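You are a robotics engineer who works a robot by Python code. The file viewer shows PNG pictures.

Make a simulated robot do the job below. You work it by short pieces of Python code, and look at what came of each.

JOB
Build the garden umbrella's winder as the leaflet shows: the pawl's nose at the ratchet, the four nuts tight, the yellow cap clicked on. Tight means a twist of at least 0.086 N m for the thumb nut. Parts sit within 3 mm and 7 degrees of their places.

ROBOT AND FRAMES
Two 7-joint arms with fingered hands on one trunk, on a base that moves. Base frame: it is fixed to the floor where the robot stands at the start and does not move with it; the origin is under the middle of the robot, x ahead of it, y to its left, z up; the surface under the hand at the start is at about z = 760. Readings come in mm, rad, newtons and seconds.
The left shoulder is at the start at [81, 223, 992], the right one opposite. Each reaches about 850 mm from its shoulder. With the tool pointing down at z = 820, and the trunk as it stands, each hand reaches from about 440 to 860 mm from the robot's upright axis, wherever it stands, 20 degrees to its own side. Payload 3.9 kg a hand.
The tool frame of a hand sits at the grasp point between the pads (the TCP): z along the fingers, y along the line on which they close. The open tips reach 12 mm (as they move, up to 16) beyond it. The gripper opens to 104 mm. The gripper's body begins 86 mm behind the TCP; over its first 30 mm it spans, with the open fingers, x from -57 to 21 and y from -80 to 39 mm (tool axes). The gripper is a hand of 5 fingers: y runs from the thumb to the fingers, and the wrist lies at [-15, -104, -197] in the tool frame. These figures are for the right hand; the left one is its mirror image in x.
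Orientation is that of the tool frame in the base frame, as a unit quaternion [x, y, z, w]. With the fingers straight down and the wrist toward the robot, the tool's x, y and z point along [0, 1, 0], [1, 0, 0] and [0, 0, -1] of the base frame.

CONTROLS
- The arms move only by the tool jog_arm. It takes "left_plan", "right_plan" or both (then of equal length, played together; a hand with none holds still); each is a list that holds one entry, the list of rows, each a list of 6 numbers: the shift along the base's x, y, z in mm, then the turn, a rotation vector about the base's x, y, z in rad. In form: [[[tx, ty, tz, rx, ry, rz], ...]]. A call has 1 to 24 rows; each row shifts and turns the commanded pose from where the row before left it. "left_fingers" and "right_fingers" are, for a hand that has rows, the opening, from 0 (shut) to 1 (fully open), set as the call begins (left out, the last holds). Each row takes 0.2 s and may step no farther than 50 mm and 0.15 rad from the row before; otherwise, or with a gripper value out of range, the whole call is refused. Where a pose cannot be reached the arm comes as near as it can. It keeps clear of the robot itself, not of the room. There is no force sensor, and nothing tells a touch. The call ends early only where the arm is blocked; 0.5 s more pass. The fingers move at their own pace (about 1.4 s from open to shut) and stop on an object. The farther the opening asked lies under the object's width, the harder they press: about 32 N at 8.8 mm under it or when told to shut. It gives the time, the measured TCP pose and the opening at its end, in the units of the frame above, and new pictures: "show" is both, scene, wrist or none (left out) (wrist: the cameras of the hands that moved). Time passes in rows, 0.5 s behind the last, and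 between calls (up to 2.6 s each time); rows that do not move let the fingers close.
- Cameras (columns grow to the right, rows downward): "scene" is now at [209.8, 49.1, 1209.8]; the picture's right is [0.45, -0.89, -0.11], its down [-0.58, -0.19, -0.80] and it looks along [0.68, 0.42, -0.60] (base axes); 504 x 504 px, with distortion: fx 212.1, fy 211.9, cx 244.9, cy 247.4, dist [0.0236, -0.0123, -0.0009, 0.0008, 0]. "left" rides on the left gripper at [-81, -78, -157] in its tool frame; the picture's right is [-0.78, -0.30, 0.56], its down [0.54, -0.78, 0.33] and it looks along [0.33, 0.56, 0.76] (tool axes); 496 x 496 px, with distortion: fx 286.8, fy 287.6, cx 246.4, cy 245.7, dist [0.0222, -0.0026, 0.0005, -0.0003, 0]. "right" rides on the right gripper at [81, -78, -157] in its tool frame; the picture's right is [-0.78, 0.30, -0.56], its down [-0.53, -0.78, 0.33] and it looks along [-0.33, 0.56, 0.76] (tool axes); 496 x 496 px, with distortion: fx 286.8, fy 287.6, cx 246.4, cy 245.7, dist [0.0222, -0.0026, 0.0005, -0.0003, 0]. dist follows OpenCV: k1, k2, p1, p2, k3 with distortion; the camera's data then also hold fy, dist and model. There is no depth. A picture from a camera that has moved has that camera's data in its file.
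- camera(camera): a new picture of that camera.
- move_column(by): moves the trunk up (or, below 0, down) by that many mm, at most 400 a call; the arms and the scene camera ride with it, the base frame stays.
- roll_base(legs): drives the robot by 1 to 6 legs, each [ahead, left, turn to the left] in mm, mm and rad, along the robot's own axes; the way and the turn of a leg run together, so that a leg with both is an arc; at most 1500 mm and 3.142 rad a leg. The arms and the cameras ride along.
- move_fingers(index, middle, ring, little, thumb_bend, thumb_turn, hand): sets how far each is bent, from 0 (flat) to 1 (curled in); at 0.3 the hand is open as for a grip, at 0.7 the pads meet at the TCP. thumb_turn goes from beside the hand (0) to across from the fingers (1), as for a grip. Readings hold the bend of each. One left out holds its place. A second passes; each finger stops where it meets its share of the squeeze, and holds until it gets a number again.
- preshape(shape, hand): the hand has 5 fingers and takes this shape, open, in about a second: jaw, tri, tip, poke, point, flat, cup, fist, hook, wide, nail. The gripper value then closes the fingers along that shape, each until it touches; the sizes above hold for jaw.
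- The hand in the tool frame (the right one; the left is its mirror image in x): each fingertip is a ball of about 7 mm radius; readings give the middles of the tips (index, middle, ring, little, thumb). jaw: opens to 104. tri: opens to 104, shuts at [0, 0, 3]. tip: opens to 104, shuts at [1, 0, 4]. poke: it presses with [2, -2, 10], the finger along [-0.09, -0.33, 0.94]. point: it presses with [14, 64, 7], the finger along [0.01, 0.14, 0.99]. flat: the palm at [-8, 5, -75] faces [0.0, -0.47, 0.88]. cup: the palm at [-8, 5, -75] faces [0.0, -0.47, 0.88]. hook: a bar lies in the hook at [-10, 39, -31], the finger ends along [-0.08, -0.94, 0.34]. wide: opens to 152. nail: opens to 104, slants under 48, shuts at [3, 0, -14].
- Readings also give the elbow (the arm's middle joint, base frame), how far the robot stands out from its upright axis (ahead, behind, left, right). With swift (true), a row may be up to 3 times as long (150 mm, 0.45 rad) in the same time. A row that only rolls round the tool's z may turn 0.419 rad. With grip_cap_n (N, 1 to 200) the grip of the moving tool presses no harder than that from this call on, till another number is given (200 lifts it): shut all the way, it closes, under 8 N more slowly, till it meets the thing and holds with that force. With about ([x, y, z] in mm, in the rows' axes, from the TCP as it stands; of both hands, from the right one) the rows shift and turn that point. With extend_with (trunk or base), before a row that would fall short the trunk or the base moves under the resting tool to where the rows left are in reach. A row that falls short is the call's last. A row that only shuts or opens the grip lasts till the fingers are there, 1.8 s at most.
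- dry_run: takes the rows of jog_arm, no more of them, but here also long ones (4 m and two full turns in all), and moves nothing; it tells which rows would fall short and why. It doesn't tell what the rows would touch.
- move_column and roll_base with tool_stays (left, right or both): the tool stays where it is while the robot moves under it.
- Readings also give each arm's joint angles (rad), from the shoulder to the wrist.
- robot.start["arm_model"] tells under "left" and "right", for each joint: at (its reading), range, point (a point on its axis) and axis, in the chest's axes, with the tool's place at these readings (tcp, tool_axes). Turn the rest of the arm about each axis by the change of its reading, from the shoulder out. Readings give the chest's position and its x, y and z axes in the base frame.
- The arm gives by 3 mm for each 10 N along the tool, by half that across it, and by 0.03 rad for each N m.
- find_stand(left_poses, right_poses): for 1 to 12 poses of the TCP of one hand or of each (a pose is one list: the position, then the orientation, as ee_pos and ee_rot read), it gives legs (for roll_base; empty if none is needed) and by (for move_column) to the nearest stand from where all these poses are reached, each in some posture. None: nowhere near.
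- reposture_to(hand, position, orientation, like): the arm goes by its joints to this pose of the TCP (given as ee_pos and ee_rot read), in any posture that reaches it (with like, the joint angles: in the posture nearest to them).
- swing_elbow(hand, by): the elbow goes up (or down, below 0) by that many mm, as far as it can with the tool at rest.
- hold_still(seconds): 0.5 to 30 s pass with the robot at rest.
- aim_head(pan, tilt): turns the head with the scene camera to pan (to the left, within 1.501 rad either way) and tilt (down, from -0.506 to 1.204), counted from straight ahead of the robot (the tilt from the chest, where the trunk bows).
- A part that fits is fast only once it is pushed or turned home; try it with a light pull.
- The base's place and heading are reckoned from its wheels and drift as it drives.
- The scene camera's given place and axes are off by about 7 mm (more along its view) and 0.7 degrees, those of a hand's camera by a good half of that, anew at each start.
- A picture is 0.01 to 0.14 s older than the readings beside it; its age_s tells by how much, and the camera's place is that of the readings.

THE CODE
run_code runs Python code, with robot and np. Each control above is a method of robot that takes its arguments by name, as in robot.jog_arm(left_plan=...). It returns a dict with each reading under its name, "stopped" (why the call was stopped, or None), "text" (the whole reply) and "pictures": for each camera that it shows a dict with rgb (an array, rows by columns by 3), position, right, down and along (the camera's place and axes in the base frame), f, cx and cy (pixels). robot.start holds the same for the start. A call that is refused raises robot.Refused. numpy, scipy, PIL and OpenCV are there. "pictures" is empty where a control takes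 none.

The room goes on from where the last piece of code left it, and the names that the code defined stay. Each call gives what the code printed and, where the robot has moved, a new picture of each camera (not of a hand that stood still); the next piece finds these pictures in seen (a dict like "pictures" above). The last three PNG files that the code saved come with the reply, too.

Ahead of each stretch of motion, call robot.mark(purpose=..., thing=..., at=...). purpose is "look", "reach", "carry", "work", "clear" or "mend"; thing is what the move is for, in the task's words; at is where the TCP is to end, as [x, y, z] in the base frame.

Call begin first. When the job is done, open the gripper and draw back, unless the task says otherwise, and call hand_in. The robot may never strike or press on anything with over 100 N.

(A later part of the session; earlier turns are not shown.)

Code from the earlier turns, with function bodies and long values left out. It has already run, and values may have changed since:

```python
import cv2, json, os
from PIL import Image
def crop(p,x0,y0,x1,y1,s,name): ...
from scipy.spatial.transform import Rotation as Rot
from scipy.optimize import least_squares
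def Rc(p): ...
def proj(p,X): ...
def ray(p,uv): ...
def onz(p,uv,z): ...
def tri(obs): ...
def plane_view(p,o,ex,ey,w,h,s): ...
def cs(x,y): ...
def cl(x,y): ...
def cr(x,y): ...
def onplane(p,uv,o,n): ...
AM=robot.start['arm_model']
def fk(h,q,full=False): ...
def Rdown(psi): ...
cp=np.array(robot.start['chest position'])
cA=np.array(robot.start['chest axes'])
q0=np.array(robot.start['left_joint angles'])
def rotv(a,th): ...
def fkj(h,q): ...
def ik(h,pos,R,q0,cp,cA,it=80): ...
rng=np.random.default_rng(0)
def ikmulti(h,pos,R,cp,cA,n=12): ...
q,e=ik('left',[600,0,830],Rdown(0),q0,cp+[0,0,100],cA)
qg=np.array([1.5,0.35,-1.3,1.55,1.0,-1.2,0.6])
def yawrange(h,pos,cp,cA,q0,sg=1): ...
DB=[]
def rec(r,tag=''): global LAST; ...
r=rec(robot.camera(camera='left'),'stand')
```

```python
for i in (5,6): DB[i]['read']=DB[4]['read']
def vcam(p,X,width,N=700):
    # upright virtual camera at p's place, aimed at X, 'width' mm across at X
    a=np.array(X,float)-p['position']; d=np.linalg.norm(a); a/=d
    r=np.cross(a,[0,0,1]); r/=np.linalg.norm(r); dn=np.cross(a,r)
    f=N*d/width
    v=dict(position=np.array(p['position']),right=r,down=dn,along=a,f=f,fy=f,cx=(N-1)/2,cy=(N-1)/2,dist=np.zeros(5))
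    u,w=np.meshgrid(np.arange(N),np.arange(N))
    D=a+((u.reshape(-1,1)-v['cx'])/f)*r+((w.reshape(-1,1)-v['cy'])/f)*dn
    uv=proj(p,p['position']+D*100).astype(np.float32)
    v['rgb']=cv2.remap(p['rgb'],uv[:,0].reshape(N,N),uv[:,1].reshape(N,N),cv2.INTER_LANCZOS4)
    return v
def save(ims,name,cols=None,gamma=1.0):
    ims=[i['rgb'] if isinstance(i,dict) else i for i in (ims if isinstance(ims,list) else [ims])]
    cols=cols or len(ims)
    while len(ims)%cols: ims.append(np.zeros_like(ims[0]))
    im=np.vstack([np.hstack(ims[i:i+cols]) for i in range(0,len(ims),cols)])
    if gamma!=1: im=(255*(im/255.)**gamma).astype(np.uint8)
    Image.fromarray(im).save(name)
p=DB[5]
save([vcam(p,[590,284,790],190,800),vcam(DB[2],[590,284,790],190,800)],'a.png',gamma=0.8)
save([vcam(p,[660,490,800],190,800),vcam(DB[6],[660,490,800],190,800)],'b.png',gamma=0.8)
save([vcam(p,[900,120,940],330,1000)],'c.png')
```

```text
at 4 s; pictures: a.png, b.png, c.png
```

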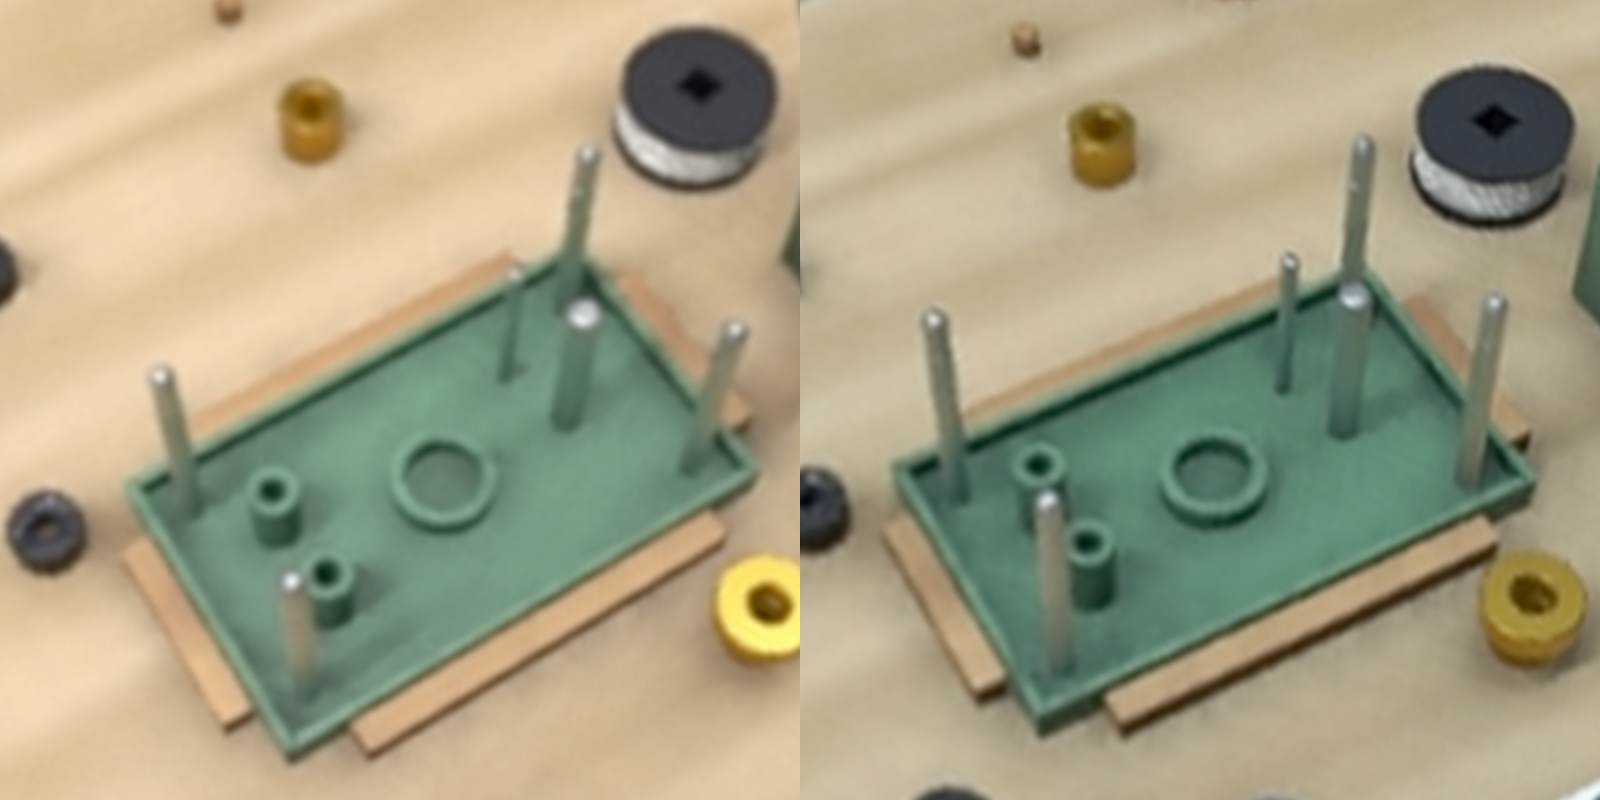

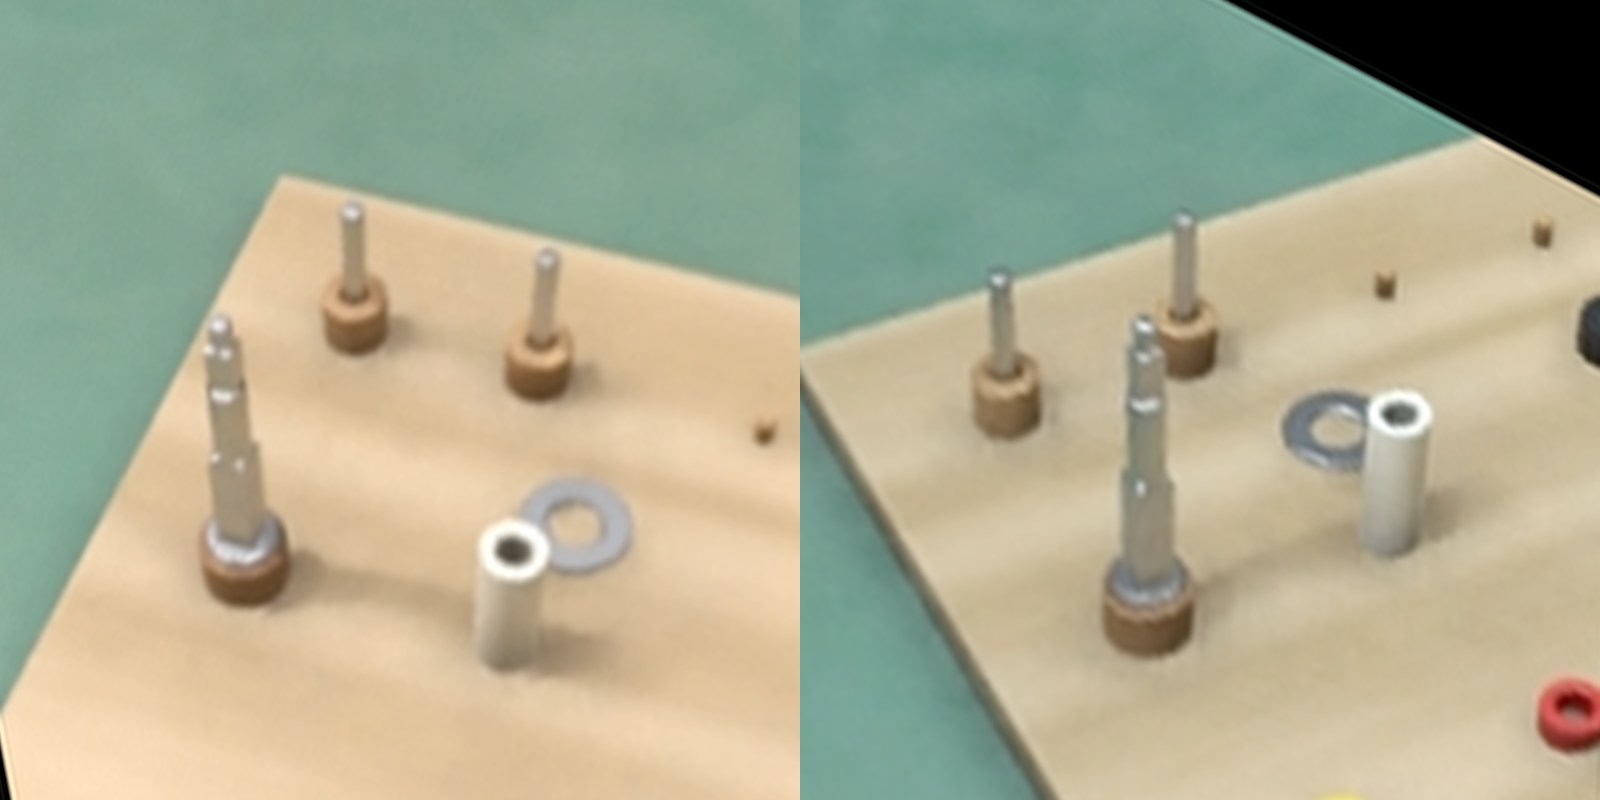

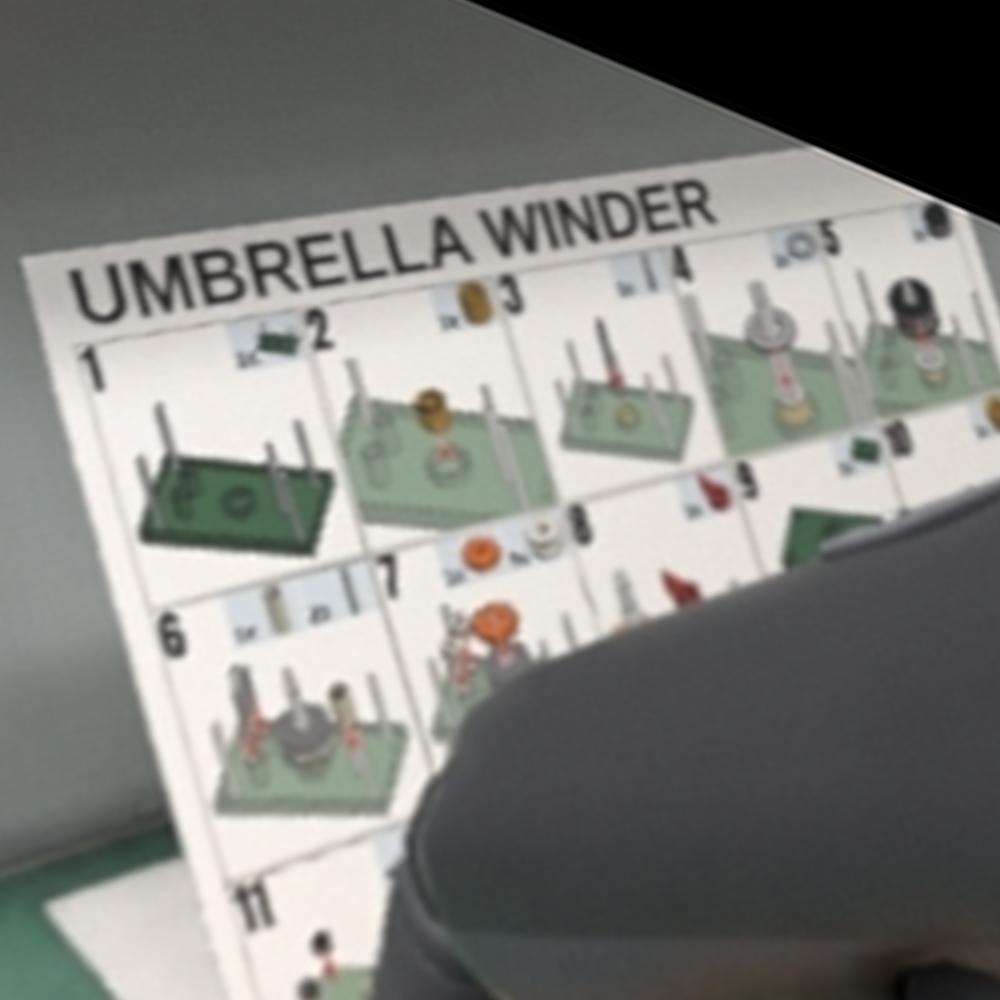

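```python
robot.mark(purpose='reach',thing='the brass bush',at=[690,273,785])
r=rec(robot.preshape(shape='tri',hand='right')); print(r['text'])
```

```text
t: 4.6
left_ee_pos: [300.2, 727.1, 1056.5]
left_ee_rot: [0.656, 0.755, -0.002, 0.001]
left_gripper_width: 103.5
left_shape: jaw
left_bend: [0.3, 0.3, 0.3, 0.3, 0.3, 0.97]
left_fingertips: [[-6.2, 57.9, 3.0], [10.9, 59.0, 4.1], [27.9, 59.6, -0.8], [43.1, 57.3, -18.8], [-0.2, -58.6, 2.3]]
left_joint angles: [0.452, 1.587, 0.757, 1.82, 1.665, -1.869, 0.272]
left_elbow: [16.8, 755.9, 1011.0]
right_ee_pos: [495.9, 289.7, 998.2]
right_ee_rot: [0.655, 0.755, -0.001, 0.0]
right_gripper_width: 102.2
right_shape: tri
right_bend: [0.31, 0.3, 0.92, 0.92, 0.3, 0.97]
right_fingertips: [[7.8, 57.9, 3.3], [-9.4, 59.3, 4.3], [-25.2, -8.0, -51.1], [-37.1, -9.1, -55.4], [-0.6, -59.0, 1.8]]
right_joint angles: [2.065, 0.216, -1.18, 1.731, -1.934, 1.908, -1.766]
right_elbow: [431.8, -16.1, 1078.4]
trunk travel left (down, up): [-125.0, 266.0]
robot x, y, heading: [2.3, 199.7, 0.143]
stands out: [579.0, 439.0, 611.0, 337.0]
chest position: [45.0, 208.9, 1002.2]
chest axes: [[0.9588, 0.1341, -0.2504], [-0.139, 0.9903, -0.0022], [0.2477, 0.0369, 0.9681]]
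head pan, tilt: [0.002, 0.548]
at 5 s; pictures: scene
```

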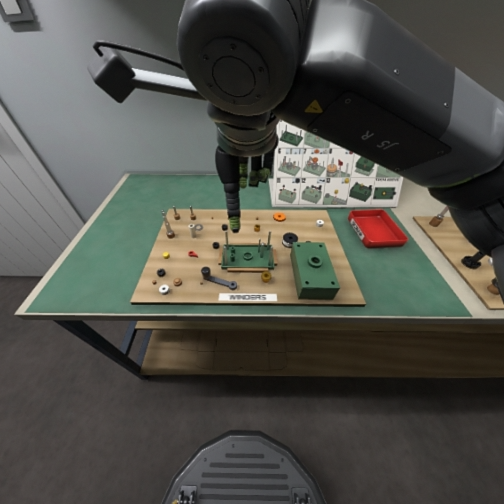

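```python
HEAD=0.14
eU=np.array([np.sin(HEAD),-np.cos(HEAD),0]); eV=np.array([np.cos(HEAD),np.sin(HEAD),0]); eZ=np.array([0,0,1.])
C0=np.array([581,284,768.])
def W(u,v,z=0): return C0+u*eU+v*eV+z*eZ
def toW(X): X=np.asarray(X,float)-C0; return np.stack([X@eU,X@eV,X@eZ],-1)
def tool(r,h): return np.array(r[h+'_ee_pos']),Rot.from_quat(r[h+'_ee_rot']).as_matrix()
# nominal camera mounts from the readings
for i in (1,5,2,6):
    p=DB[i]; T,R=tool(p['read'],p['cam']); print(p['cam'],(R.T@(p['position']-T)).round(2),(Rc(p)@R).round(4).tolist())
T,R=tool(DB[5]['read'],'right'); CAMP={'right':R.T@(DB[5]['position']-T)}; CAMR={'right':Rc(DB[5])@R}
T,R=tool(DB[6]['read'],'left'); CAMP['left']=R.T@(DB[6]['position']-T); CAMR['left']=Rc(DB[6])@R
def campose(h,T,R):
    M=CAMR[h]@R.T; p=dict(DB[5]); p.update(position=T+R@CAMP[h],right=M[0],down=M[1],along=M[2]); return p
cp=np.array(LAST['chest position']); cA=np.array(LAST['chest axes'])
def handpts(h,T,R):
    P=np.array([[8,58,3,10],[-9,59,4,10],[0,-59,2,10],[-35,25,-30,20],[-15,30,-70,40],[0,-45,-50,22],[-15,-20,-110,48],[-15,-104,-197,55],[-15,-60,-150,45],[81,-78,-157,32],[40,-80,-160,25]],float)
    if h=='left': P[:,0]*=-1
    return T+P[:,:3]@R.T,P[:,3]
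best=[]
tgt=W(0,0,35)
for az in (90,100,110):
  for el in (25,32,40):
    for d in (200,230):
      dirv=np.cos(np.radians(el))*(-np.sin(np.radians(az))*eU+np.cos(np.radians(az))*eV)-np.sin(np.radians(el))*eZ
      cpos=tgt-d*dirv
      for px in ((150,200),(130,280),(200,150),(260,120),(130,130)):
        c=np.array([(px[0]-246.4)/286.8,(px[1]-245.7)/287.6,1]); c/=np.linalg.norm(c); ct=CAMR['right'].T@c
        R0=Rot.align_vectors([dirv],[ct])[0].as_matrix()
        for roll in range(0,360,15):
            R=rotv(dirv,np.radians(roll))@R0; T=cpos-R@CAMP['right']
            P,rad=handpts('right',T,R); Pw=toW(P)
            if (Pw[:,2]-rad).min()<75: continue
            if (Pw[:,0]-rad).min()<95: continue
            if (Pw[:,1]+rad).max()>235: continue
            q,e=ik('right',T,R,qg,cp,cA,50)
            if e>1: continue
            elb=cA.T@fkj('right',q)[2][3]+cp
            tilt=np.degrees(np.arccos(-R[2,2]))
            best.append((round(tilt),az,el,d,px,roll,toW(T).round().tolist(),q.round(2).tolist(),int(elb[2]),T,R))
best.sort(key=lambda b:b[0])
print(len(best))
for b in best[:25]: print(b[:9])
```

```text
right [  80.54  -79.41 -157.43] [[-0.7772, 0.2972, -0.5546], [-0.5345, -0.7769, 0.3327], [-0.332, 0.5551, 0.7627]]
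right [  83.38  -76.4  -156.39] [[-0.7758, 0.2962, -0.5571], [-0.5344, -0.7779, 0.3306], [-0.3354, 0.5542, 0.7618]]
left [ -80.62  -76.72 -156.78] [[-0.7757, -0.2969, 0.5568], [0.5356, -0.7765, 0.3321], [0.3338, 0.5558, 0.7613]]
left [ -81.68  -75.77 -157.23] [[-0.7745, -0.2962, 0.5589], [0.5357, -0.7771, 0.3304], [0.3364, 0.5553, 0.7606]]
0
at 5 s; pictures: none, as the robot has not moved
```

```python
def obs_search(h,tgt,azs,els,ds,ok,q0=qg,pxs=((150,200),(100,300),(200,150),(260,100),(110,120),(350,110),(120,400))):
    best=[];cnt=[0,0]
    for az in azs:
      for el in els:
        for d in ds:
          dirv=np.cos(np.radians(el))*(-np.sin(np.radians(az))*eU+np.cos(np.radians(az))*eV)-np.sin(np.radians(el))*eZ
          cpos=tgt-d*dirv
          for px in pxs:
            x=px[0] if h=='right' else 493-px[0]
            c=np.array([(x-246.4)/286.8,(px[1]-245.7)/287.6,1]); c/=np.linalg.norm(c); ct=CAMR[h].T@c
            R0=Rot.align_vectors([dirv],[ct])[0].as_matrix()
            for roll in range(0,360,15):
                R=rotv(dirv,np.radians(roll))@R0; T=cpos-R@CAMP[h]
                P,rad=handpts(h,T,R); Pw=toW(P)
                if not ok(Pw,rad): continue
                cnt[0]+=1
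                q,e=ik(h,T,R,q0,cp,cA,50)
                if e>1: continue
                elb=cA.T@fkj(h,q)[2][3]+cp
                tilt=np.degrees(np.arccos(-R[2,2]))
                best.append((round(tilt),az,el,d,px,roll,toW(T).round().tolist(),q.round(2).tolist(),int(elb[2]),T,R))
    best.sort(key=lambda b:(b[3],b[0])); print(cnt,len(best)); return best
best=obs_search('right',W(0,0,35),(80,95,110),(30,40,48),(220,260),lambda Pw,rad:(Pw[:,2]-rad).min()>72 and (Pw[:,0]-rad).min()>70 and (Pw[:,1]+rad).max()<235)
for b in best[:40]: print(b[:9])
```

```text
[0, 0] 0
at 5 s; pictures: none, as the robot has not moved
```

```python
def okR(Pw,rad):
    return (Pw[:,2]-rad).min()>80 and (Pw[:,0]-rad).min()>100 and (Pw[:,1]+rad).max()<235
best=obs_search('right',W(0,0,35),(80,95,110),(25,33,42),(260,290,320),okR,pxs=((100,300),(150,150),(260,80),(90,100),(350,80),(80,400)))
best.sort(key=lambda b:(b[3],b[0]))
for b in best[:45]: print(b[:9])
```

```text
[40, 0] 34
(12, 80, 42, 290, (90, 100), 165, [167.0, 99.0, 100.0], [1.66, 0.62, -1.07, 1.2, 1.66, -1.19, -0.73], 958)
(90, 110, 42, 290, (90, 100), 345, [121.0, -92.0, 172.0], [1.64, 0.67, -1.08, 1.28, 2.32, -1.9, 1.98], 953)
(101, 110, 33, 290, (90, 100), 0, [127.0, -80.0, 174.0], [1.59, 0.69, -1.09, 1.22, 2.47, -1.86, 2.04], 941)
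(109, 110, 25, 290, (90, 100), 15, [131.0, -63.0, 179.0], [1.7, 0.73, -1.39, 1.14, 2.77, -1.78, 2.03], 964)
(4, 80, 42, 320, (90, 100), 180, [206.0, 74.0, 97.0], [1.66, 0.69, -1.05, 1.22, 1.67, -1.29, -0.52], 959)
(4, 95, 42, 320, (90, 100), 180, [179.0, 126.0, 98.0], [1.79, 0.35, -1.06, 0.56, 1.76, -1.46, -1.06], 993)
(7, 80, 42, 320, (150, 150), 180, [168.0, 66.0, 103.0], [1.66, 0.6, -1.03, 1.12, 1.81, -1.37, -0.79], 959)
(12, 80, 42, 320, (90, 100), 165, [189.0, 95.0, 120.0], [1.69, 0.65, -1.05, 1.19, 1.69, -1.24, -0.76], 967)
(29, 80, 33, 320, (90, 100), 150, [180.0, 106.0, 126.0], [1.6, 0.71, -0.99, 1.24, 1.86, -1.06, -1.12], 945)
(45, 80, 25, 320, (90, 100), 135, [174.0, 104.0, 139.0], [1.52, 0.79, -0.99, 1.31, 2.11, -0.91, -1.52], 932)
(49, 110, 33, 320, (80, 400), 105, [147.0, -53.0, 136.0], [2.3, 0.36, -2.33, 1.0, 2.78, -1.92, 2.54], 1122)
(53, 80, 25, 320, (260, 80), 120, [170.0, 97.0, 125.0], [1.69, 0.8, -1.21, 1.5, 1.74, -0.95, -1.66], 969)
(56, 80, 42, 320, (80, 400), 255, [139.0, 78.0, 131.0], [1.24, 0.78, -0.76, 1.51, 1.79, -0.66, 0.19], 872)
(56, 80, 42, 320, (80, 400), 270, [155.0, 69.0, 112.0], [1.21, 0.86, -0.8, 1.64, 1.49, -0.64, 0.7], 876)
(56, 95, 42, 320, (80, 400), 285, [132.0, 106.0, 111.0], [1.34, 0.62, -0.76, 1.19, 1.86, -0.91, 0.13], 878)
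(57, 95, 25, 320, (80, 400), 105, [129.0, -80.0, 143.0], [1.87, 0.65, -1.47, 1.2, 2.59, -1.9, -2.95], 1007)
(64, 80, 33, 320, (80, 400), 240, [141.0, 78.0, 128.0], [1.13, 0.7, -0.64, 1.37, 2.2, -0.71, -0.39], 841)
(70, 95, 25, 320, (100, 300), 75, [118.0, -60.0, 144.0], [1.39, 0.57, -0.61, 1.4, 2.06, -1.93, -2.91], 888)
(87, 95, 42, 320, (90, 100), 330, [138.0, -124.0, 168.0], [1.45, 0.83, -0.83, 1.6, 2.2, -1.76, 2.03], 921)
(87, 110, 42, 320, (150, 150), 345, [134.0, -63.0, 158.0], [1.53, 0.66, -0.87, 1.27, 2.1, -1.85, 1.74], 927)
(87, 110, 42, 320, (90, 100), 330, [167.0, -83.0, 166.0], [1.82, 0.71, -1.37, 1.15, 2.38, -1.93, 1.53], 996)
(90, 110, 42, 320, (90, 100), 345, [142.0, -84.0, 192.0], [1.8, 0.71, -1.28, 1.21, 2.44, -1.9, 1.89], 991)
(97, 110, 33, 320, (150, 150), 15, [121.0, -46.0, 177.0], [1.47, 0.66, -0.81, 1.26, 2.23, -1.79, 2.21], 913)
(98, 110, 33, 320, (90, 100), 345, [172.0, -78.0, 163.0], [1.71, 0.73, -1.3, 1.09, 2.49, -1.94, 1.62], 969)
(99, 95, 33, 320, (90, 100), 345, [143.0, -118.0, 168.0], [1.34, 0.88, -0.8, 1.59, 2.34, -1.66, 2.09], 904)
(100, 110, 42, 320, (260, 80), 315, [150.0, -78.0, 169.0], [1.57, 0.62, -1.08, 1.02, 2.46, -1.91, 1.02], 933)
(101, 95, 33, 320, (90, 100), 0, [124.0, -105.0, 195.0], [1.36, 0.85, -0.76, 1.6, 2.37, -1.6, 2.41], 905)
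(101, 110, 33, 320, (90, 100), 0, [151.0, -71.0, 191.0], [1.76, 0.73, -1.34, 1.13, 2.61, -1.87, 1.93], 982)
(101, 110, 33, 320, (90, 100), 15, [129.0, -57.0, 215.0], [1.79, 0.71, -1.34, 1.13, 2.69, -1.81, 2.23], 990)
(104, 110, 25, 320, (150, 150), 30, [127.0, -28.0, 177.0], [1.45, 0.65, -0.83, 1.17, 2.35, -1.76, 2.34], 908)
(107, 110, 25, 320, (90, 100), 30, [138.0, -33.0, 213.0], [1.67, 0.67, -1.19, 1.02, 2.73, -1.84, 2.39], 959)
(108, 95, 25, 320, (90, 100), 0, [148.0, -106.0, 172.0], [1.26, 0.91, -0.78, 1.56, 2.47, -1.58, 2.17], 891)
(109, 95, 25, 320, (90, 100), 15, [134.0, -86.0, 198.0], [1.29, 0.87, -0.75, 1.56, 2.5, -1.52, 2.48], 892)
(109, 110, 25, 320, (90, 100), 15, [157.0, -54.0, 192.0], [1.7, 0.72, -1.33, 1.04, 2.74, -1.88, 2.04], 965)
at 5 s; pictures: none, as the robot has not moved
```

```python
def RD(psi): return Rdown(np.radians(psi)+HEAD)
def quat(R): return Rot.from_matrix(R).as_quat().tolist()
TR,RR=W(175,70,100),RD(55)
pv=campose('right',TR,RR); print(toW(pv['position']),proj(pv,[W(0,0,0),W(0,0,100),W(-55,27,68),W(-55,-27,68),W(55,27,68),W(55,-27,68),W(26,106,0)]).round())
qR,e=ik('right',TR,RR,qg,cp,cA); print(qR.round(2),e)
TL,RL=W(26,106,90),RD(-15)
qL,e=ik('left',TL,RL,qg,cp,cA); print(qL.round(2),e)
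for h,qb in (('right',qR),('left',qL)):
    qa=np.array(LAST[h+'_joint angles'])
    for s in np.linspace(0,1,9):
        T,A,pts,_=fkj(h,qa+(qb-qa)*s); T=cA.T@T+cp; A=cA.T@A
        P,rad=handpts(h,T,A); print(h,round(s,2),toW(T).round(),'minz',(toW(P)[:,2]-rad).min().round(),'maxv',(toW(P)[:,1]+rad).max().round(),'elbow',toW(cA.T@pts[3]+cp).round())
T0,R0=tool(LAST,'left')
print(robot.dry_run(left_plan=[[list(TL-T0)+list(Rot.from_matrix(RL@R0.T).as_rotvec())]])['text'])
```

```text
[189.75932123 -42.12415498 256.39416967] [[ 88. 144.]
 [109.  54.]
 [131.  47.]
 [ 54.  17.]
 [146. 160.]
 [ 61. 145.]
 [196. 183.]]
[ 1.7   0.63 -1.09  1.26  1.58 -1.32 -0.39] 0.0018813836047814863
[ 1.76  0.12 -1.24  1.11  0.96 -1.33  0.69] 0.09151963574931925
right 0.0 [-16. -84. 232.] minz 218.0 maxv -14.0 elbow [ 277. -192.  310.]
right 0.12 [ -94. -139.  233.] minz 193.0 maxv -43.0 elbow [ 294. -191.  295.]
right 0.25 [-144. -171.  316.] minz 259.0 maxv -55.0 elbow [ 311. -192.  280.]
right 0.38 [-138. -124.  432.] minz 328.0 maxv 21.0 elbow [ 327. -195.  266.]
right 0.5 [-73.  -2. 498.] minz 331.0 maxv 79.0 elbow [ 343. -199.  251.]
right 0.62 [ 26. 133. 460.] minz 280.0 maxv 149.0 elbow [ 359. -205.  237.]
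right 0.75 [115. 204. 331.] minz 220.0 maxv 228.0 elbow [ 374. -212.  224.]
right 0.88 [162. 175. 186.] minz 163.0 maxv 219.0 elbow [ 389. -221.  211.]
right 1.0 [175.  70. 100.] minz 86.0 maxv 139.0 elbow [ 404. -231.  199.]
left 0.0 [-475. -217.  292.] minz 278.0 maxv -147.0 elbow [-549. -493.  247.]
left 0.12 [-492. -174.  232.] minz 214.0 maxv -105.0 elbow [-546. -472.  189.]
left 0.25 [-474. -118.  170.] minz 148.0 maxv -48.0 elbow [-531. -433.  142.]
left 0.38 [-422.  -55.  118.] minz 91.0 maxv 18.0 elbow [-504. -382.  110.]
left 0.5 [-341.    3.   82.] minz 53.0 maxv 82.0 elbow [-465. -326.   96.]
left 0.62 [-242.   49.   65.] minz 35.0 maxv 133.0 elbow [-418. -271.  103.]
left 0.75 [-141.   79.   63.] minz 34.0 maxv 164.0 elbow [-363. -225.  127.]
left 0.88 [-49.  95.  71.] minz 48.0 maxv 178.0 elbow [-304. -192.  165.]
left 1.0 [ 26. 106.  90.] minz 76.0 maxv 179.0 elbow [-243. -177.  212.]
left hand would fall short: row 1 (row 1: joint 2 at its end (1 is at the shoulder); short by 152.0 mm and 0.052 rad; the last pose is in reach with the trunk moved by -50.0 mm; with extend_with the robot looks for a place from which the rows are in reach)
left fingertips at the last pose, as now bent (base frame): [[746.0, 258.0, 857.0], [749.0, 275.0, 856.0], [752.0, 291.0, 860.0], [751.0, 307.0, 879.0], [630.0, 278.0, 858.0]]
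at 5 s; pictures: scene
```

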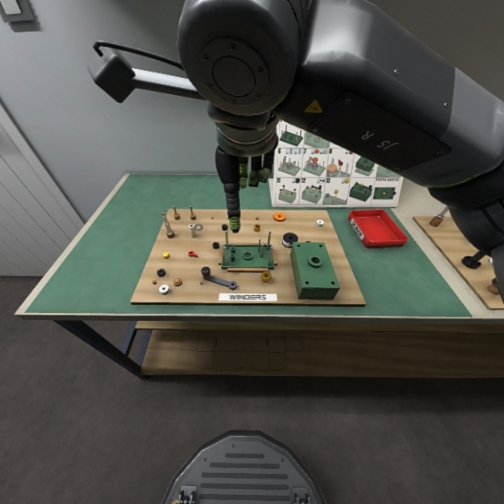

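```python
robot.mark(purpose='reach',thing='the spool (wait beside it, clear of the base)',at=TR.round().tolist())
try:
    r=rec(robot.reposture_to(hand='right',position=TR.tolist(),orientation=quat(RR),like=qR.tolist())); print(r['text'])
except robot.Refused as e: print('refused',e)
```

```text
t: 10.7
left_ee_pos: [300.3, 727.1, 1056.5]
left_ee_rot: [0.657, 0.754, -0.002, 0.001]
left_gripper_width: 103.5
left_shape: jaw
left_bend: [0.3, 0.3, 0.3, 0.3, 0.3, 0.97]
left_fingertips: [[-6.2, 57.9, 3.0], [10.9, 59.0, 4.1], [27.9, 59.6, -0.8], [43.1, 57.3, -18.8], [-0.2, -58.6, 2.3]]
left_joint angles: [0.454, 1.581, 0.756, 1.82, 1.662, -1.871, 0.269]
left_elbow: [16.8, 755.9, 1011.0]
right_ee_pos: [674.8, 121.0, 867.3]
right_ee_rot: [0.233, 0.972, -0.001, 0.001]
right_gripper_width: 102.2
right_shape: tri
right_bend: [0.31, 0.3, 0.95, 0.96, 0.3, 0.97]
right_fingertips: [[7.8, 57.9, 3.3], [-9.4, 59.3, 4.3], [-25.4, -6.4, -54.9], [-35.7, -9.2, -61.8], [-0.7, -60.2, 1.0]]
right_joint angles: [1.682, 0.632, -1.068, 1.267, 1.564, -1.33, -0.384]
right_elbow: [407.3, -149.0, 965.5]
trunk travel left (down, up): [-125.0, 266.0]
robot x, y, heading: [2.3, 199.7, 0.143]
stands out: [720.0, 439.0, 610.0, 479.0]
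chest position: [46.2, 207.0, 1002.2]
chest axes: [[0.9589, 0.1344, -0.2499], [-0.139, 0.9903, -0.0011], [0.2473, 0.0358, 0.9683]]
head pan, tilt: [0.002, 0.548]
at 11 s; pictures: scene, right
```

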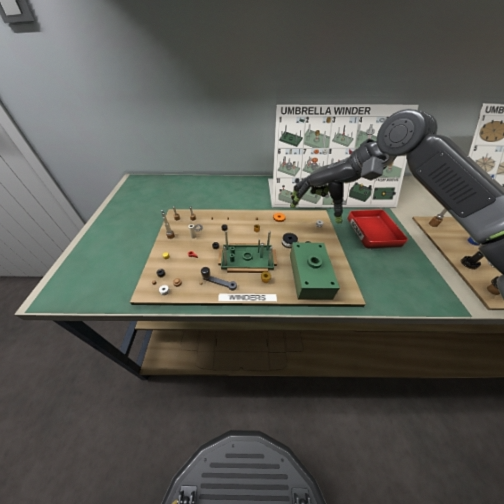

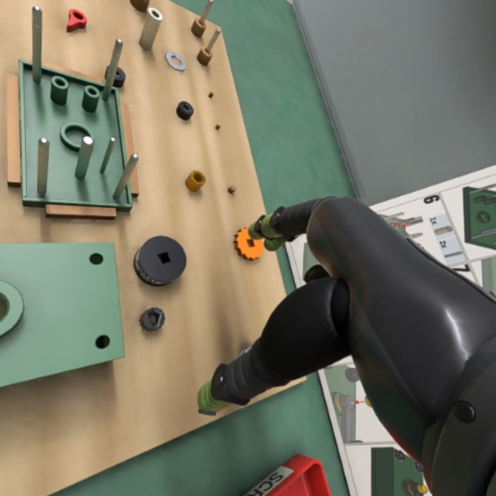

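```python
def grab(tag='',cams=('left','right')):
    ids={}
    for k in cams:
        if k in seen:
            p=dict(seen[k]); p['cam']=k; p['tag']=tag; p['id']=len(DB); p['read']={a:b for a,b in LAST.items() if a not in('pictures','text','arm_model')}
            DB.append(p); ids[k]=p['id']
    print('grabbed',ids); return ids
grab('rwait',('right','scene'))
def rec(r,tag=''):
    global LAST
    if 't' in r: LAST=r
    for k,p in (r.get('pictures') or {}).items():
        p=dict(p); p['cam']=k; p['tag']=tag; p['id']=len(DB)
        p['read']={a:b for a,b in LAST.items() if a not in('pictures','text','arm_model')}
        DB.append(p); print('pic',p['id'],k,tag)
    return r
def show(h,r=None):
    r=r or LAST; T,R=tool(r,h)
    print(h,'t',r['t'],'W',toW(T).round(1),'psi %.1f tilt %.1f'%(np.degrees(np.arctan2(R[1,1],R[0,1])-HEAD),np.degrees(np.arccos(min(1,-R[2,2])))),'w',r[h+'_gripper_width'],'q',r[h+'_joint angles'],'stopped',r['stopped'])
robot.mark(purpose='reach',thing='the brass bush',at=W(26,106,20).round().tolist())
r=rec(robot.preshape(shape='tri',hand='left'))
TL,RL=W(-60,30,150),RD(-25)
qL,e=ik('left',TL,RL,qg,cp,cA); print(qL.round(2),e)
try:
    r=rec(robot.reposture_to(hand='left',position=TL.tolist(),orientation=quat(RL),like=qL.tolist())); show('left'); show('right'); print(r['left_fingertips'],r['chest position'])
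except robot.Refused as e: print('refused',e)
```

```text
grabbed {'right': 7, 'scene': 8}
[ 1.79  0.47 -1.14  1.57  1.17 -1.46  0.59] 0.00250340353808941
left t 15.9 W [-60.2  30.2 150. ] psi -25.1 tilt 0.3 w 101.8 q [1.789, 0.469, -1.121, 1.581, 1.162, -1.478, 0.59] stopped None
right t 15.9 W [174.4  70.2 100.8] psi 55.0 tilt 0.1 w 102.2 q [1.672, 0.63, -1.044, 1.276, 1.55, -1.344, -0.38] stopped None
[[-8.7, 57.6, 3.0], [8.6, 60.0, 3.7], [25.6, -8.0, -56.7], [37.3, -9.3, -62.1], [-0.2, -59.3, 1.9]] [46.8, 206.2, 1001.5]
at 16 s; pictures: scene, left
```

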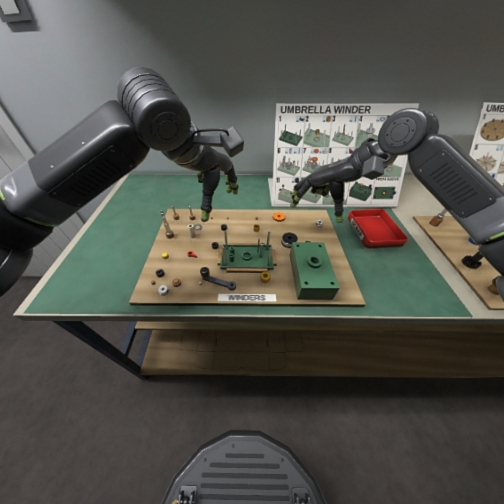

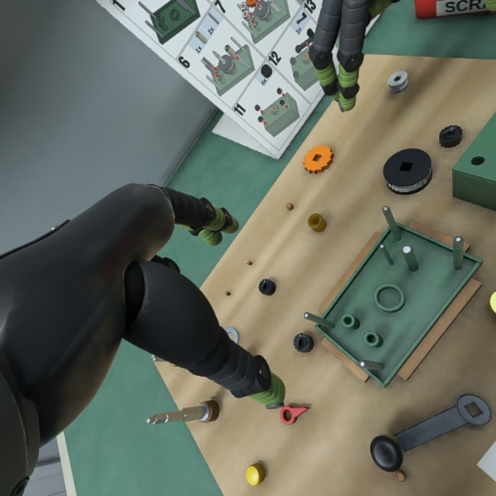

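```python
grab('lmid',('left','scene'))
VA=vcam(DB[7],W(0,0,20),170,800); VB=vcam(DB[9],W(0,0,20),170,800)
save([VA,VB],'a.png',gamma=0.8)
ims=[]
for X in (W(26,106,10),W(112,52,12),W(100,163,3),W(168,40,5)):
    ims+= [vcam(DB[7],X,60,380),vcam(DB[9],X,60,380)]
save(ims,'b.png',cols=4,gamma=0.7)
```

```text
grabbed {'left': 9, 'scene': 10}
at 16 s; pictures: a.png, b.png
```

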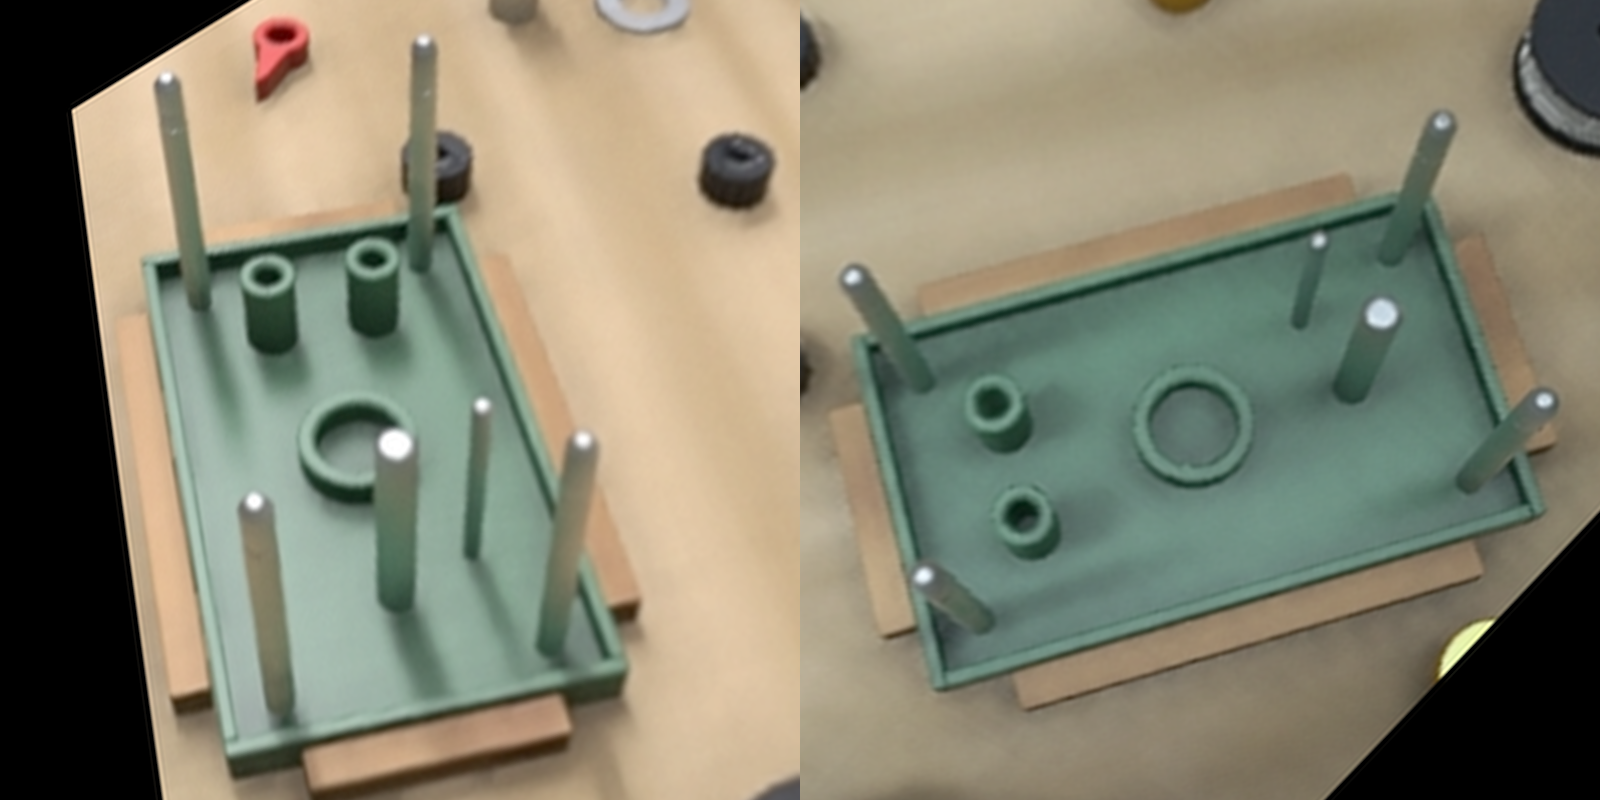

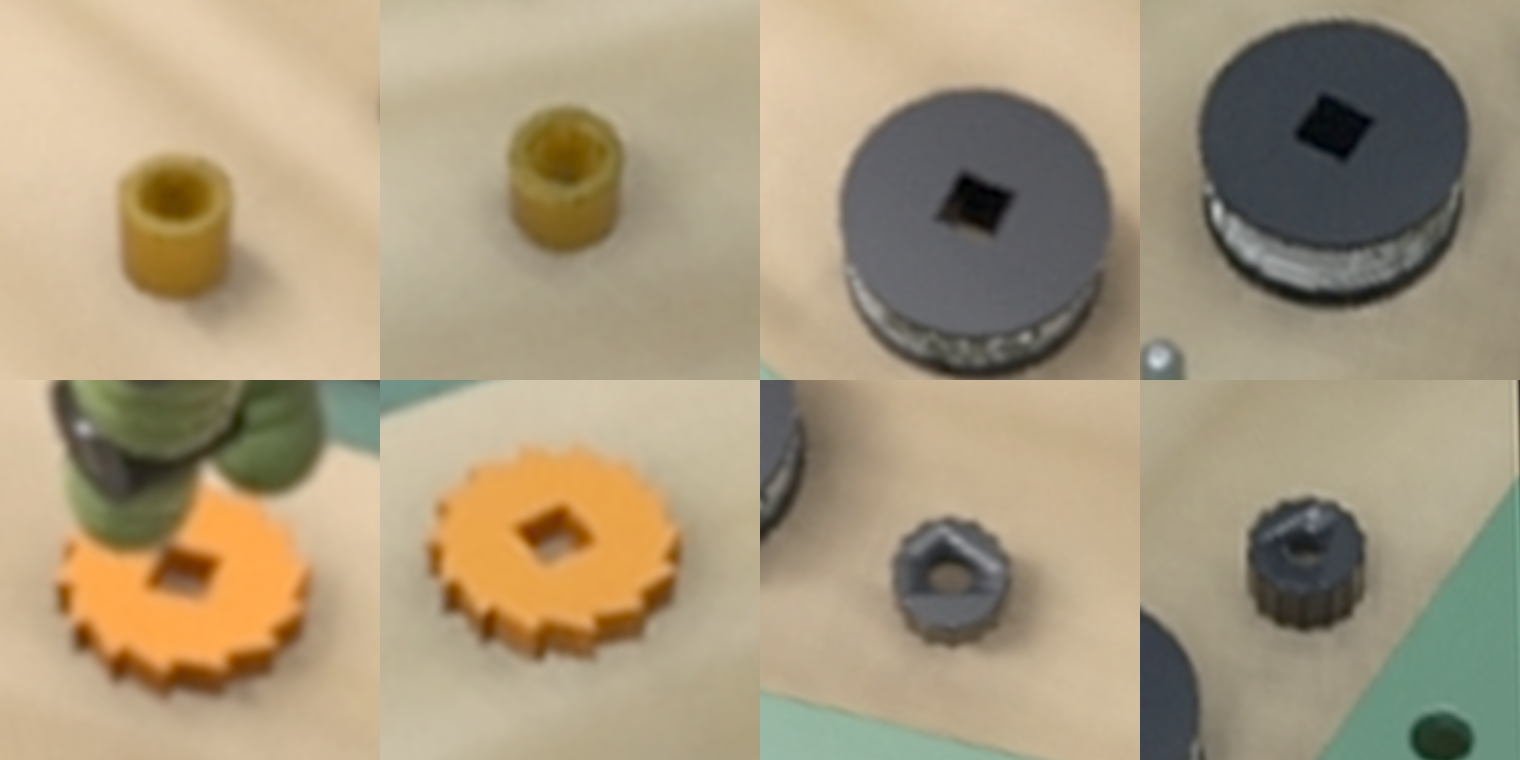

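```python
for p in DB:
    if p['cam']!='scene':
        T,R=tool(p['read'],p['cam']); print(p['id'],p['cam'],(R.T@(p['position']-T)).round(2),np.degrees(Rot.from_matrix((Rc(p)@R)@CAMR[p['cam']].T).as_rotvec()).round(2))
OBS={}
def click(v,pid,d,dx=0,dy=0):
    for k,uv in d.items():
        r_=ray(v,(uv[0]-dx,uv[1]-dy))[0]; OBS[(pid,k)]=proj(DB[pid],v['position']+100*r_)[0]
click(VA,7,dict(sFL=(166,80),sBL=(424,42),sFR=(254,501),sBR=(583,439),post=(395,442),pin=(482,405),bF=(268,275),bB=(372,258),ring=(358,441),cFL=(144,259),cBL=(456,205),cBR=(628,668),cFR=(228,753),fFL=(199,303),fBL=(420,264),fFR=(281,708),fBR=(549,646),fpost=(395,597),fpin=(472,554)))
click(VB,9,dict(sBL=(52,276),sFL=(124,577),sBR=(642,121),sFR=(745,400),post=(582,313),pin=(520,240),bB=(193,401),bF=(223,514),ring=(393,422),cBL=(53,336),cFL=(133,689),cFR=(747,510),cBR=(632,188),fBL=(123,382),fFL=(181,622),fBR=(590,255),fFR=(669,480),fpost=(552,388),fpin=(500,322)))
click(vcam(DB[5],[590,284,790],190,800),5,dict(sBL=(162,375),sFL=(292,581),sBR=(588,152),sFR=(735,328),post=(583,313),pin=(516,272),bB=(273,490),bF=(326,574),ring=(443,480),bush=(311,104),spool=(699,87),cFL=(290,752),cBL=(127,487),cFR=(759,468)))
for j,(k,X,a,b) in enumerate((('bush',W(26,106,10),(176,194),(186,156)),('spool',W(112,52,12),(215,204),(194,126)),('ratchet',W(100,163,3),(184,192),(174,154)),('nut4',W(168,40,5),(191,193),(167,160)))):
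    click(vcam(DB[7],X,60,380),7,{k:a}); click(vcam(DB[9],X,60,380),9,{k:b})
names=sorted({k for _,k in OBS})
for k in names:
    o=[(DB[i],OBS[(i,kk)]) for i,kk in OBS if kk==k]
    X,res=tri(o); print(k,toW(X).round(1),[r_.tolist() for r_ in res])
```

```text
1 right [  80.54  -79.41 -157.43] [-0.13  0.17 -0.04]
2 left [ -80.62  -76.72 -156.78] [-0.09 -0.14  0.05]
5 right [  83.38  -76.4  -156.39] [0. 0. 0.]
6 left [ -81.68  -75.77 -157.23] [0. 0. 0.]
7 right [  82.9   -77.6  -157.19] [-0.09 -0.08 -0.02]
9 left [ -79.22  -78.1  -157.12] [-0.07 -0.14  0.01]
bB [-38.9   4.8  25.5] [[3.4, -0.4], [6.8, 1.2], [-0.5, -2.4]]
bF [-38.8 -19.4  25. ] [[3.3, -0.2], [6.9, 1.2], [-0.6, -2.5]]
bush [ 27.8 103.3  15.6] [[-0.1, -1.7], [2.1, -0.6], [4.4, 0.8]]
cBL [-65.8  31.   11.9] [[2.3, -0.5], [6.4, 1.5], [-0.1, -3.1]]
cBR [65.9 33.1  9.7] [[3.3, -0.5], [2.8, 1.3]]
cFL [-65.4 -46.6  10.5] [[3.1, -0.6], [7.9, 0.2], [-1.4, -2.9]]
cFR [ 67.3 -45.2  10.4] [[3.8, -0.1], [6.0, 0.6], [-0.5, -1.2]]
fBL [-57.2  21.6   2.3] [[4.2, -0.1], [3.5, 2.2]]
fBR [53.6 22.1  1.9] [[4.1, -0.5], [3.5, 1.6]]
fFL [-57.6 -33.8   0. ] [[5.1, 0.5], [4.2, 2.6]]
fFR [ 54.7 -32.8   0.1] [[5.0, -0.3], [4.4, 1.6]]
fpin [28.8 12.4  1.8] [[4.1, -0.3], [3.5, 1.7]]
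fpost [35.6 -5.7  1.7] [[4.4, -0.3], [3.8, 1.7]]
nut4 [168.4  41.4   8.9] [[3.6, -1.0], [3.2, 1.0]]
pin [30.5 11.  53.4] [[3.5, -0.2], [6.3, 1.1], [-0.3, -1.9]]
post [36.8 -6.7 55. ] [[3.7, -0.0], [6.6, 1.3], [-0.2, -1.8]]
ratchet [ 99.5 164.7   5.2] [[2.8, -0.6], [2.1, 1.5]]
ring [ 0.3 -7.   9.7] [[3.2, -0.1], [6.6, 1.2], [-0.4, -2.3]]
sBL [-53.8  19.6  71.8] [[3.4, -0.8], [7.7, 1.6], [-0.3, -3.0]]
sBR [54.9 20.7 70.9] [[3.4, -0.2], [6.3, 1.5], [0.0, -2.0]]
sFL [-53.7 -34.8  70.9] [[4.2, -0.2], [8.7, 1.3], [-1.0, -2.9]]
sFR [ 55.7 -33.8  70.7] [[4.4, 0.3], [7.5, 1.1], [-0.3, -1.7]]
spool [118.5  52.3  18.5] [[0.1, -1.4], [2.4, -0.3], [4.5, 1.0]]
at 16 s; pictures: none, as the robot has not moved
```

```python
NOMP={'right':np.array([81,-78,-157.]),'left':np.array([-81,-78,-157.])}
NOMR={h:Rot.from_matrix([Rc(p)@tool(p['read'],h)[1] for p in DB if p['cam']==h]).mean().as_matrix() for h in NOMP}
HE={'left':np.zeros(6),'right':np.zeros(6)}; PE={}
def cam(i,he=None,pe=None):
    p=DB[i]; h=p['cam']
    if h=='scene': return p
    he=HE[h] if he is None else he; pe=PE.get(i,np.zeros(6)) if pe is None else pe
    T,R=tool(p['read'],h); T=T+pe[:3]; R=Rot.from_rotvec(pe[3:]*1e-3).as_matrix()@R
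    M=Rot.from_rotvec(he[3:]*1e-3).as_matrix()@NOMR[h]@R.T
    q=dict(p); q.update(position=T+R@(NOMP[h]+he[:3]),right=M[0],down=M[1],along=M[2]); return q
def ba(OBS):
    names=sorted({k for _,k in OBS}); pids=sorted({i for i,_ in OBS})
    X0=[tri([(cam(i),OBS[(i,kk)]) for i,kk in OBS if kk==k])[0] for k in names]
    def unpack(x):
        return {'left':x[:6],'right':x[6:12]},{i:x[12+6*j:18+6*j] for j,i in enumerate(pids)},dict(zip(names,x[12+6*len(pids):].reshape(-1,3)))
    def f(x):
        he,pe,X=unpack(x); out=[x[:12]/np.tile([3,3,3,5,5,5],2)]
        for i in pids:
            c=cam(i,he[DB[i]['cam']],pe[i]); ks=[k for j,k in OBS if j==i]
            out.append(((proj(c,[X[k] for k in ks])-np.array([OBS[(i,k)] for k in ks]))/0.4).ravel()); out.append(pe[i]/[.4,.4,.4,1.5,1.5,1.5])
        return np.concatenate(out)
    r=least_squares(f,np.r_[HE['left'],HE['right'],np.zeros(6*len(pids)),np.ravel(X0)],loss='soft_l1')
    return unpack(r.x),r
(he,pe,PX),r_=ba(OBS); HE.update(he); PE.update(pe)
print({k:v.round(1) for k,v in HE.items()},{k:v.round(1) for k,v in PE.items()},np.sqrt(np.mean(r_.fun**2)))
for k in PX: print(k,toW(PX[k]).round(1))
def dots(v,X,col=(255,0,0),rad=1):
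    for uv in proj(v,X):
        if np.all(np.abs(uv)<5000): cv2.circle(v['rgb'],(int(uv[0]*16),int(uv[1]*16)),rad*16,col,-1,cv2.LINE_AA,4)
def ball(v,c,r,n=24):
    a=c-v['position']; a/=np.linalg.norm(a); e1=np.cross(a,[0,0,1]); e1/=np.linalg.norm(e1); e2=np.cross(a,e1); t=np.linspace(0,2*np.pi,n,endpoint=False)[:,None]
    return c+r*(np.cos(t)*e1+np.sin(t)*e2)
def tips(r,h):
    T,R=tool(r,h); return T+np.array(r[h+'_fingertips'])@R.T
ims=[]
for i,h,js in ((9,'left',(0,1)),(9,'left',(4,)),(9,'right',(0,1)),(7,'right',(0,1)),(7,'right',(4,))):
    tp=tips(DB[i]['read'],h); v=vcam(cam(i),tp[js[0]],60,480)
    for j in js: dots(v,ball(v,tp[j],7))
    ims.append(v)
save(ims,'a.png',cols=3,gamma=0.7)
```

```text
{'left': array([-2.8, -1.5,  3.2,  1.1, -0.9,  7.3]), 'right': array([ 1.6,  3.6, -3.2,  0. , -0.3, -4.1])} {5: array([ 0. ,  0. ,  0. ,  0.2,  0.1, -0.8]), 7: array([-0. ,  0. ,  0. , -0. , -0.1,  0.4]), 9: array([-0. , -0. , -0. , -0.1, -0.1,  0.3])} 0.4724953444631057
bB [-37.    3.6  32.2]
bF [-36.9 -20.2  32.1]
bush [ 28.4 100.5  21.6]
cBL [-63.5  29.6  18.5]
cBR [66.6 29.7 18.1]
cFL [-63.2 -46.7  17.4]
cFR [ 67.  -45.7  18.3]
fBL [-52.   17.9  12.2]
fBR [54.7 19.  10.7]
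fFL [-51.9 -35.6  11.4]
fFR [ 55.6 -34.4   9.7]
fpin [30.7  9.5 11. ]
fpost [37.3 -8.1 11.1]
nut4 [166.3  38.4  16.1]
pin [31.   9.5 59.7]
post [37.2 -7.9 61.6]
ratchet [ 99.4 158.3  12.6]
ring [ 1.4 -8.  17.2]
sBL [-51.8  18.4  77.1]
sBR [55.  19.2 76.9]
sFL [-51.5 -35.2  76.8]
sFR [ 55.5 -34.3  77.1]
spool [117.2  50.   25.6]
at 16 s; pictures: a.png
```

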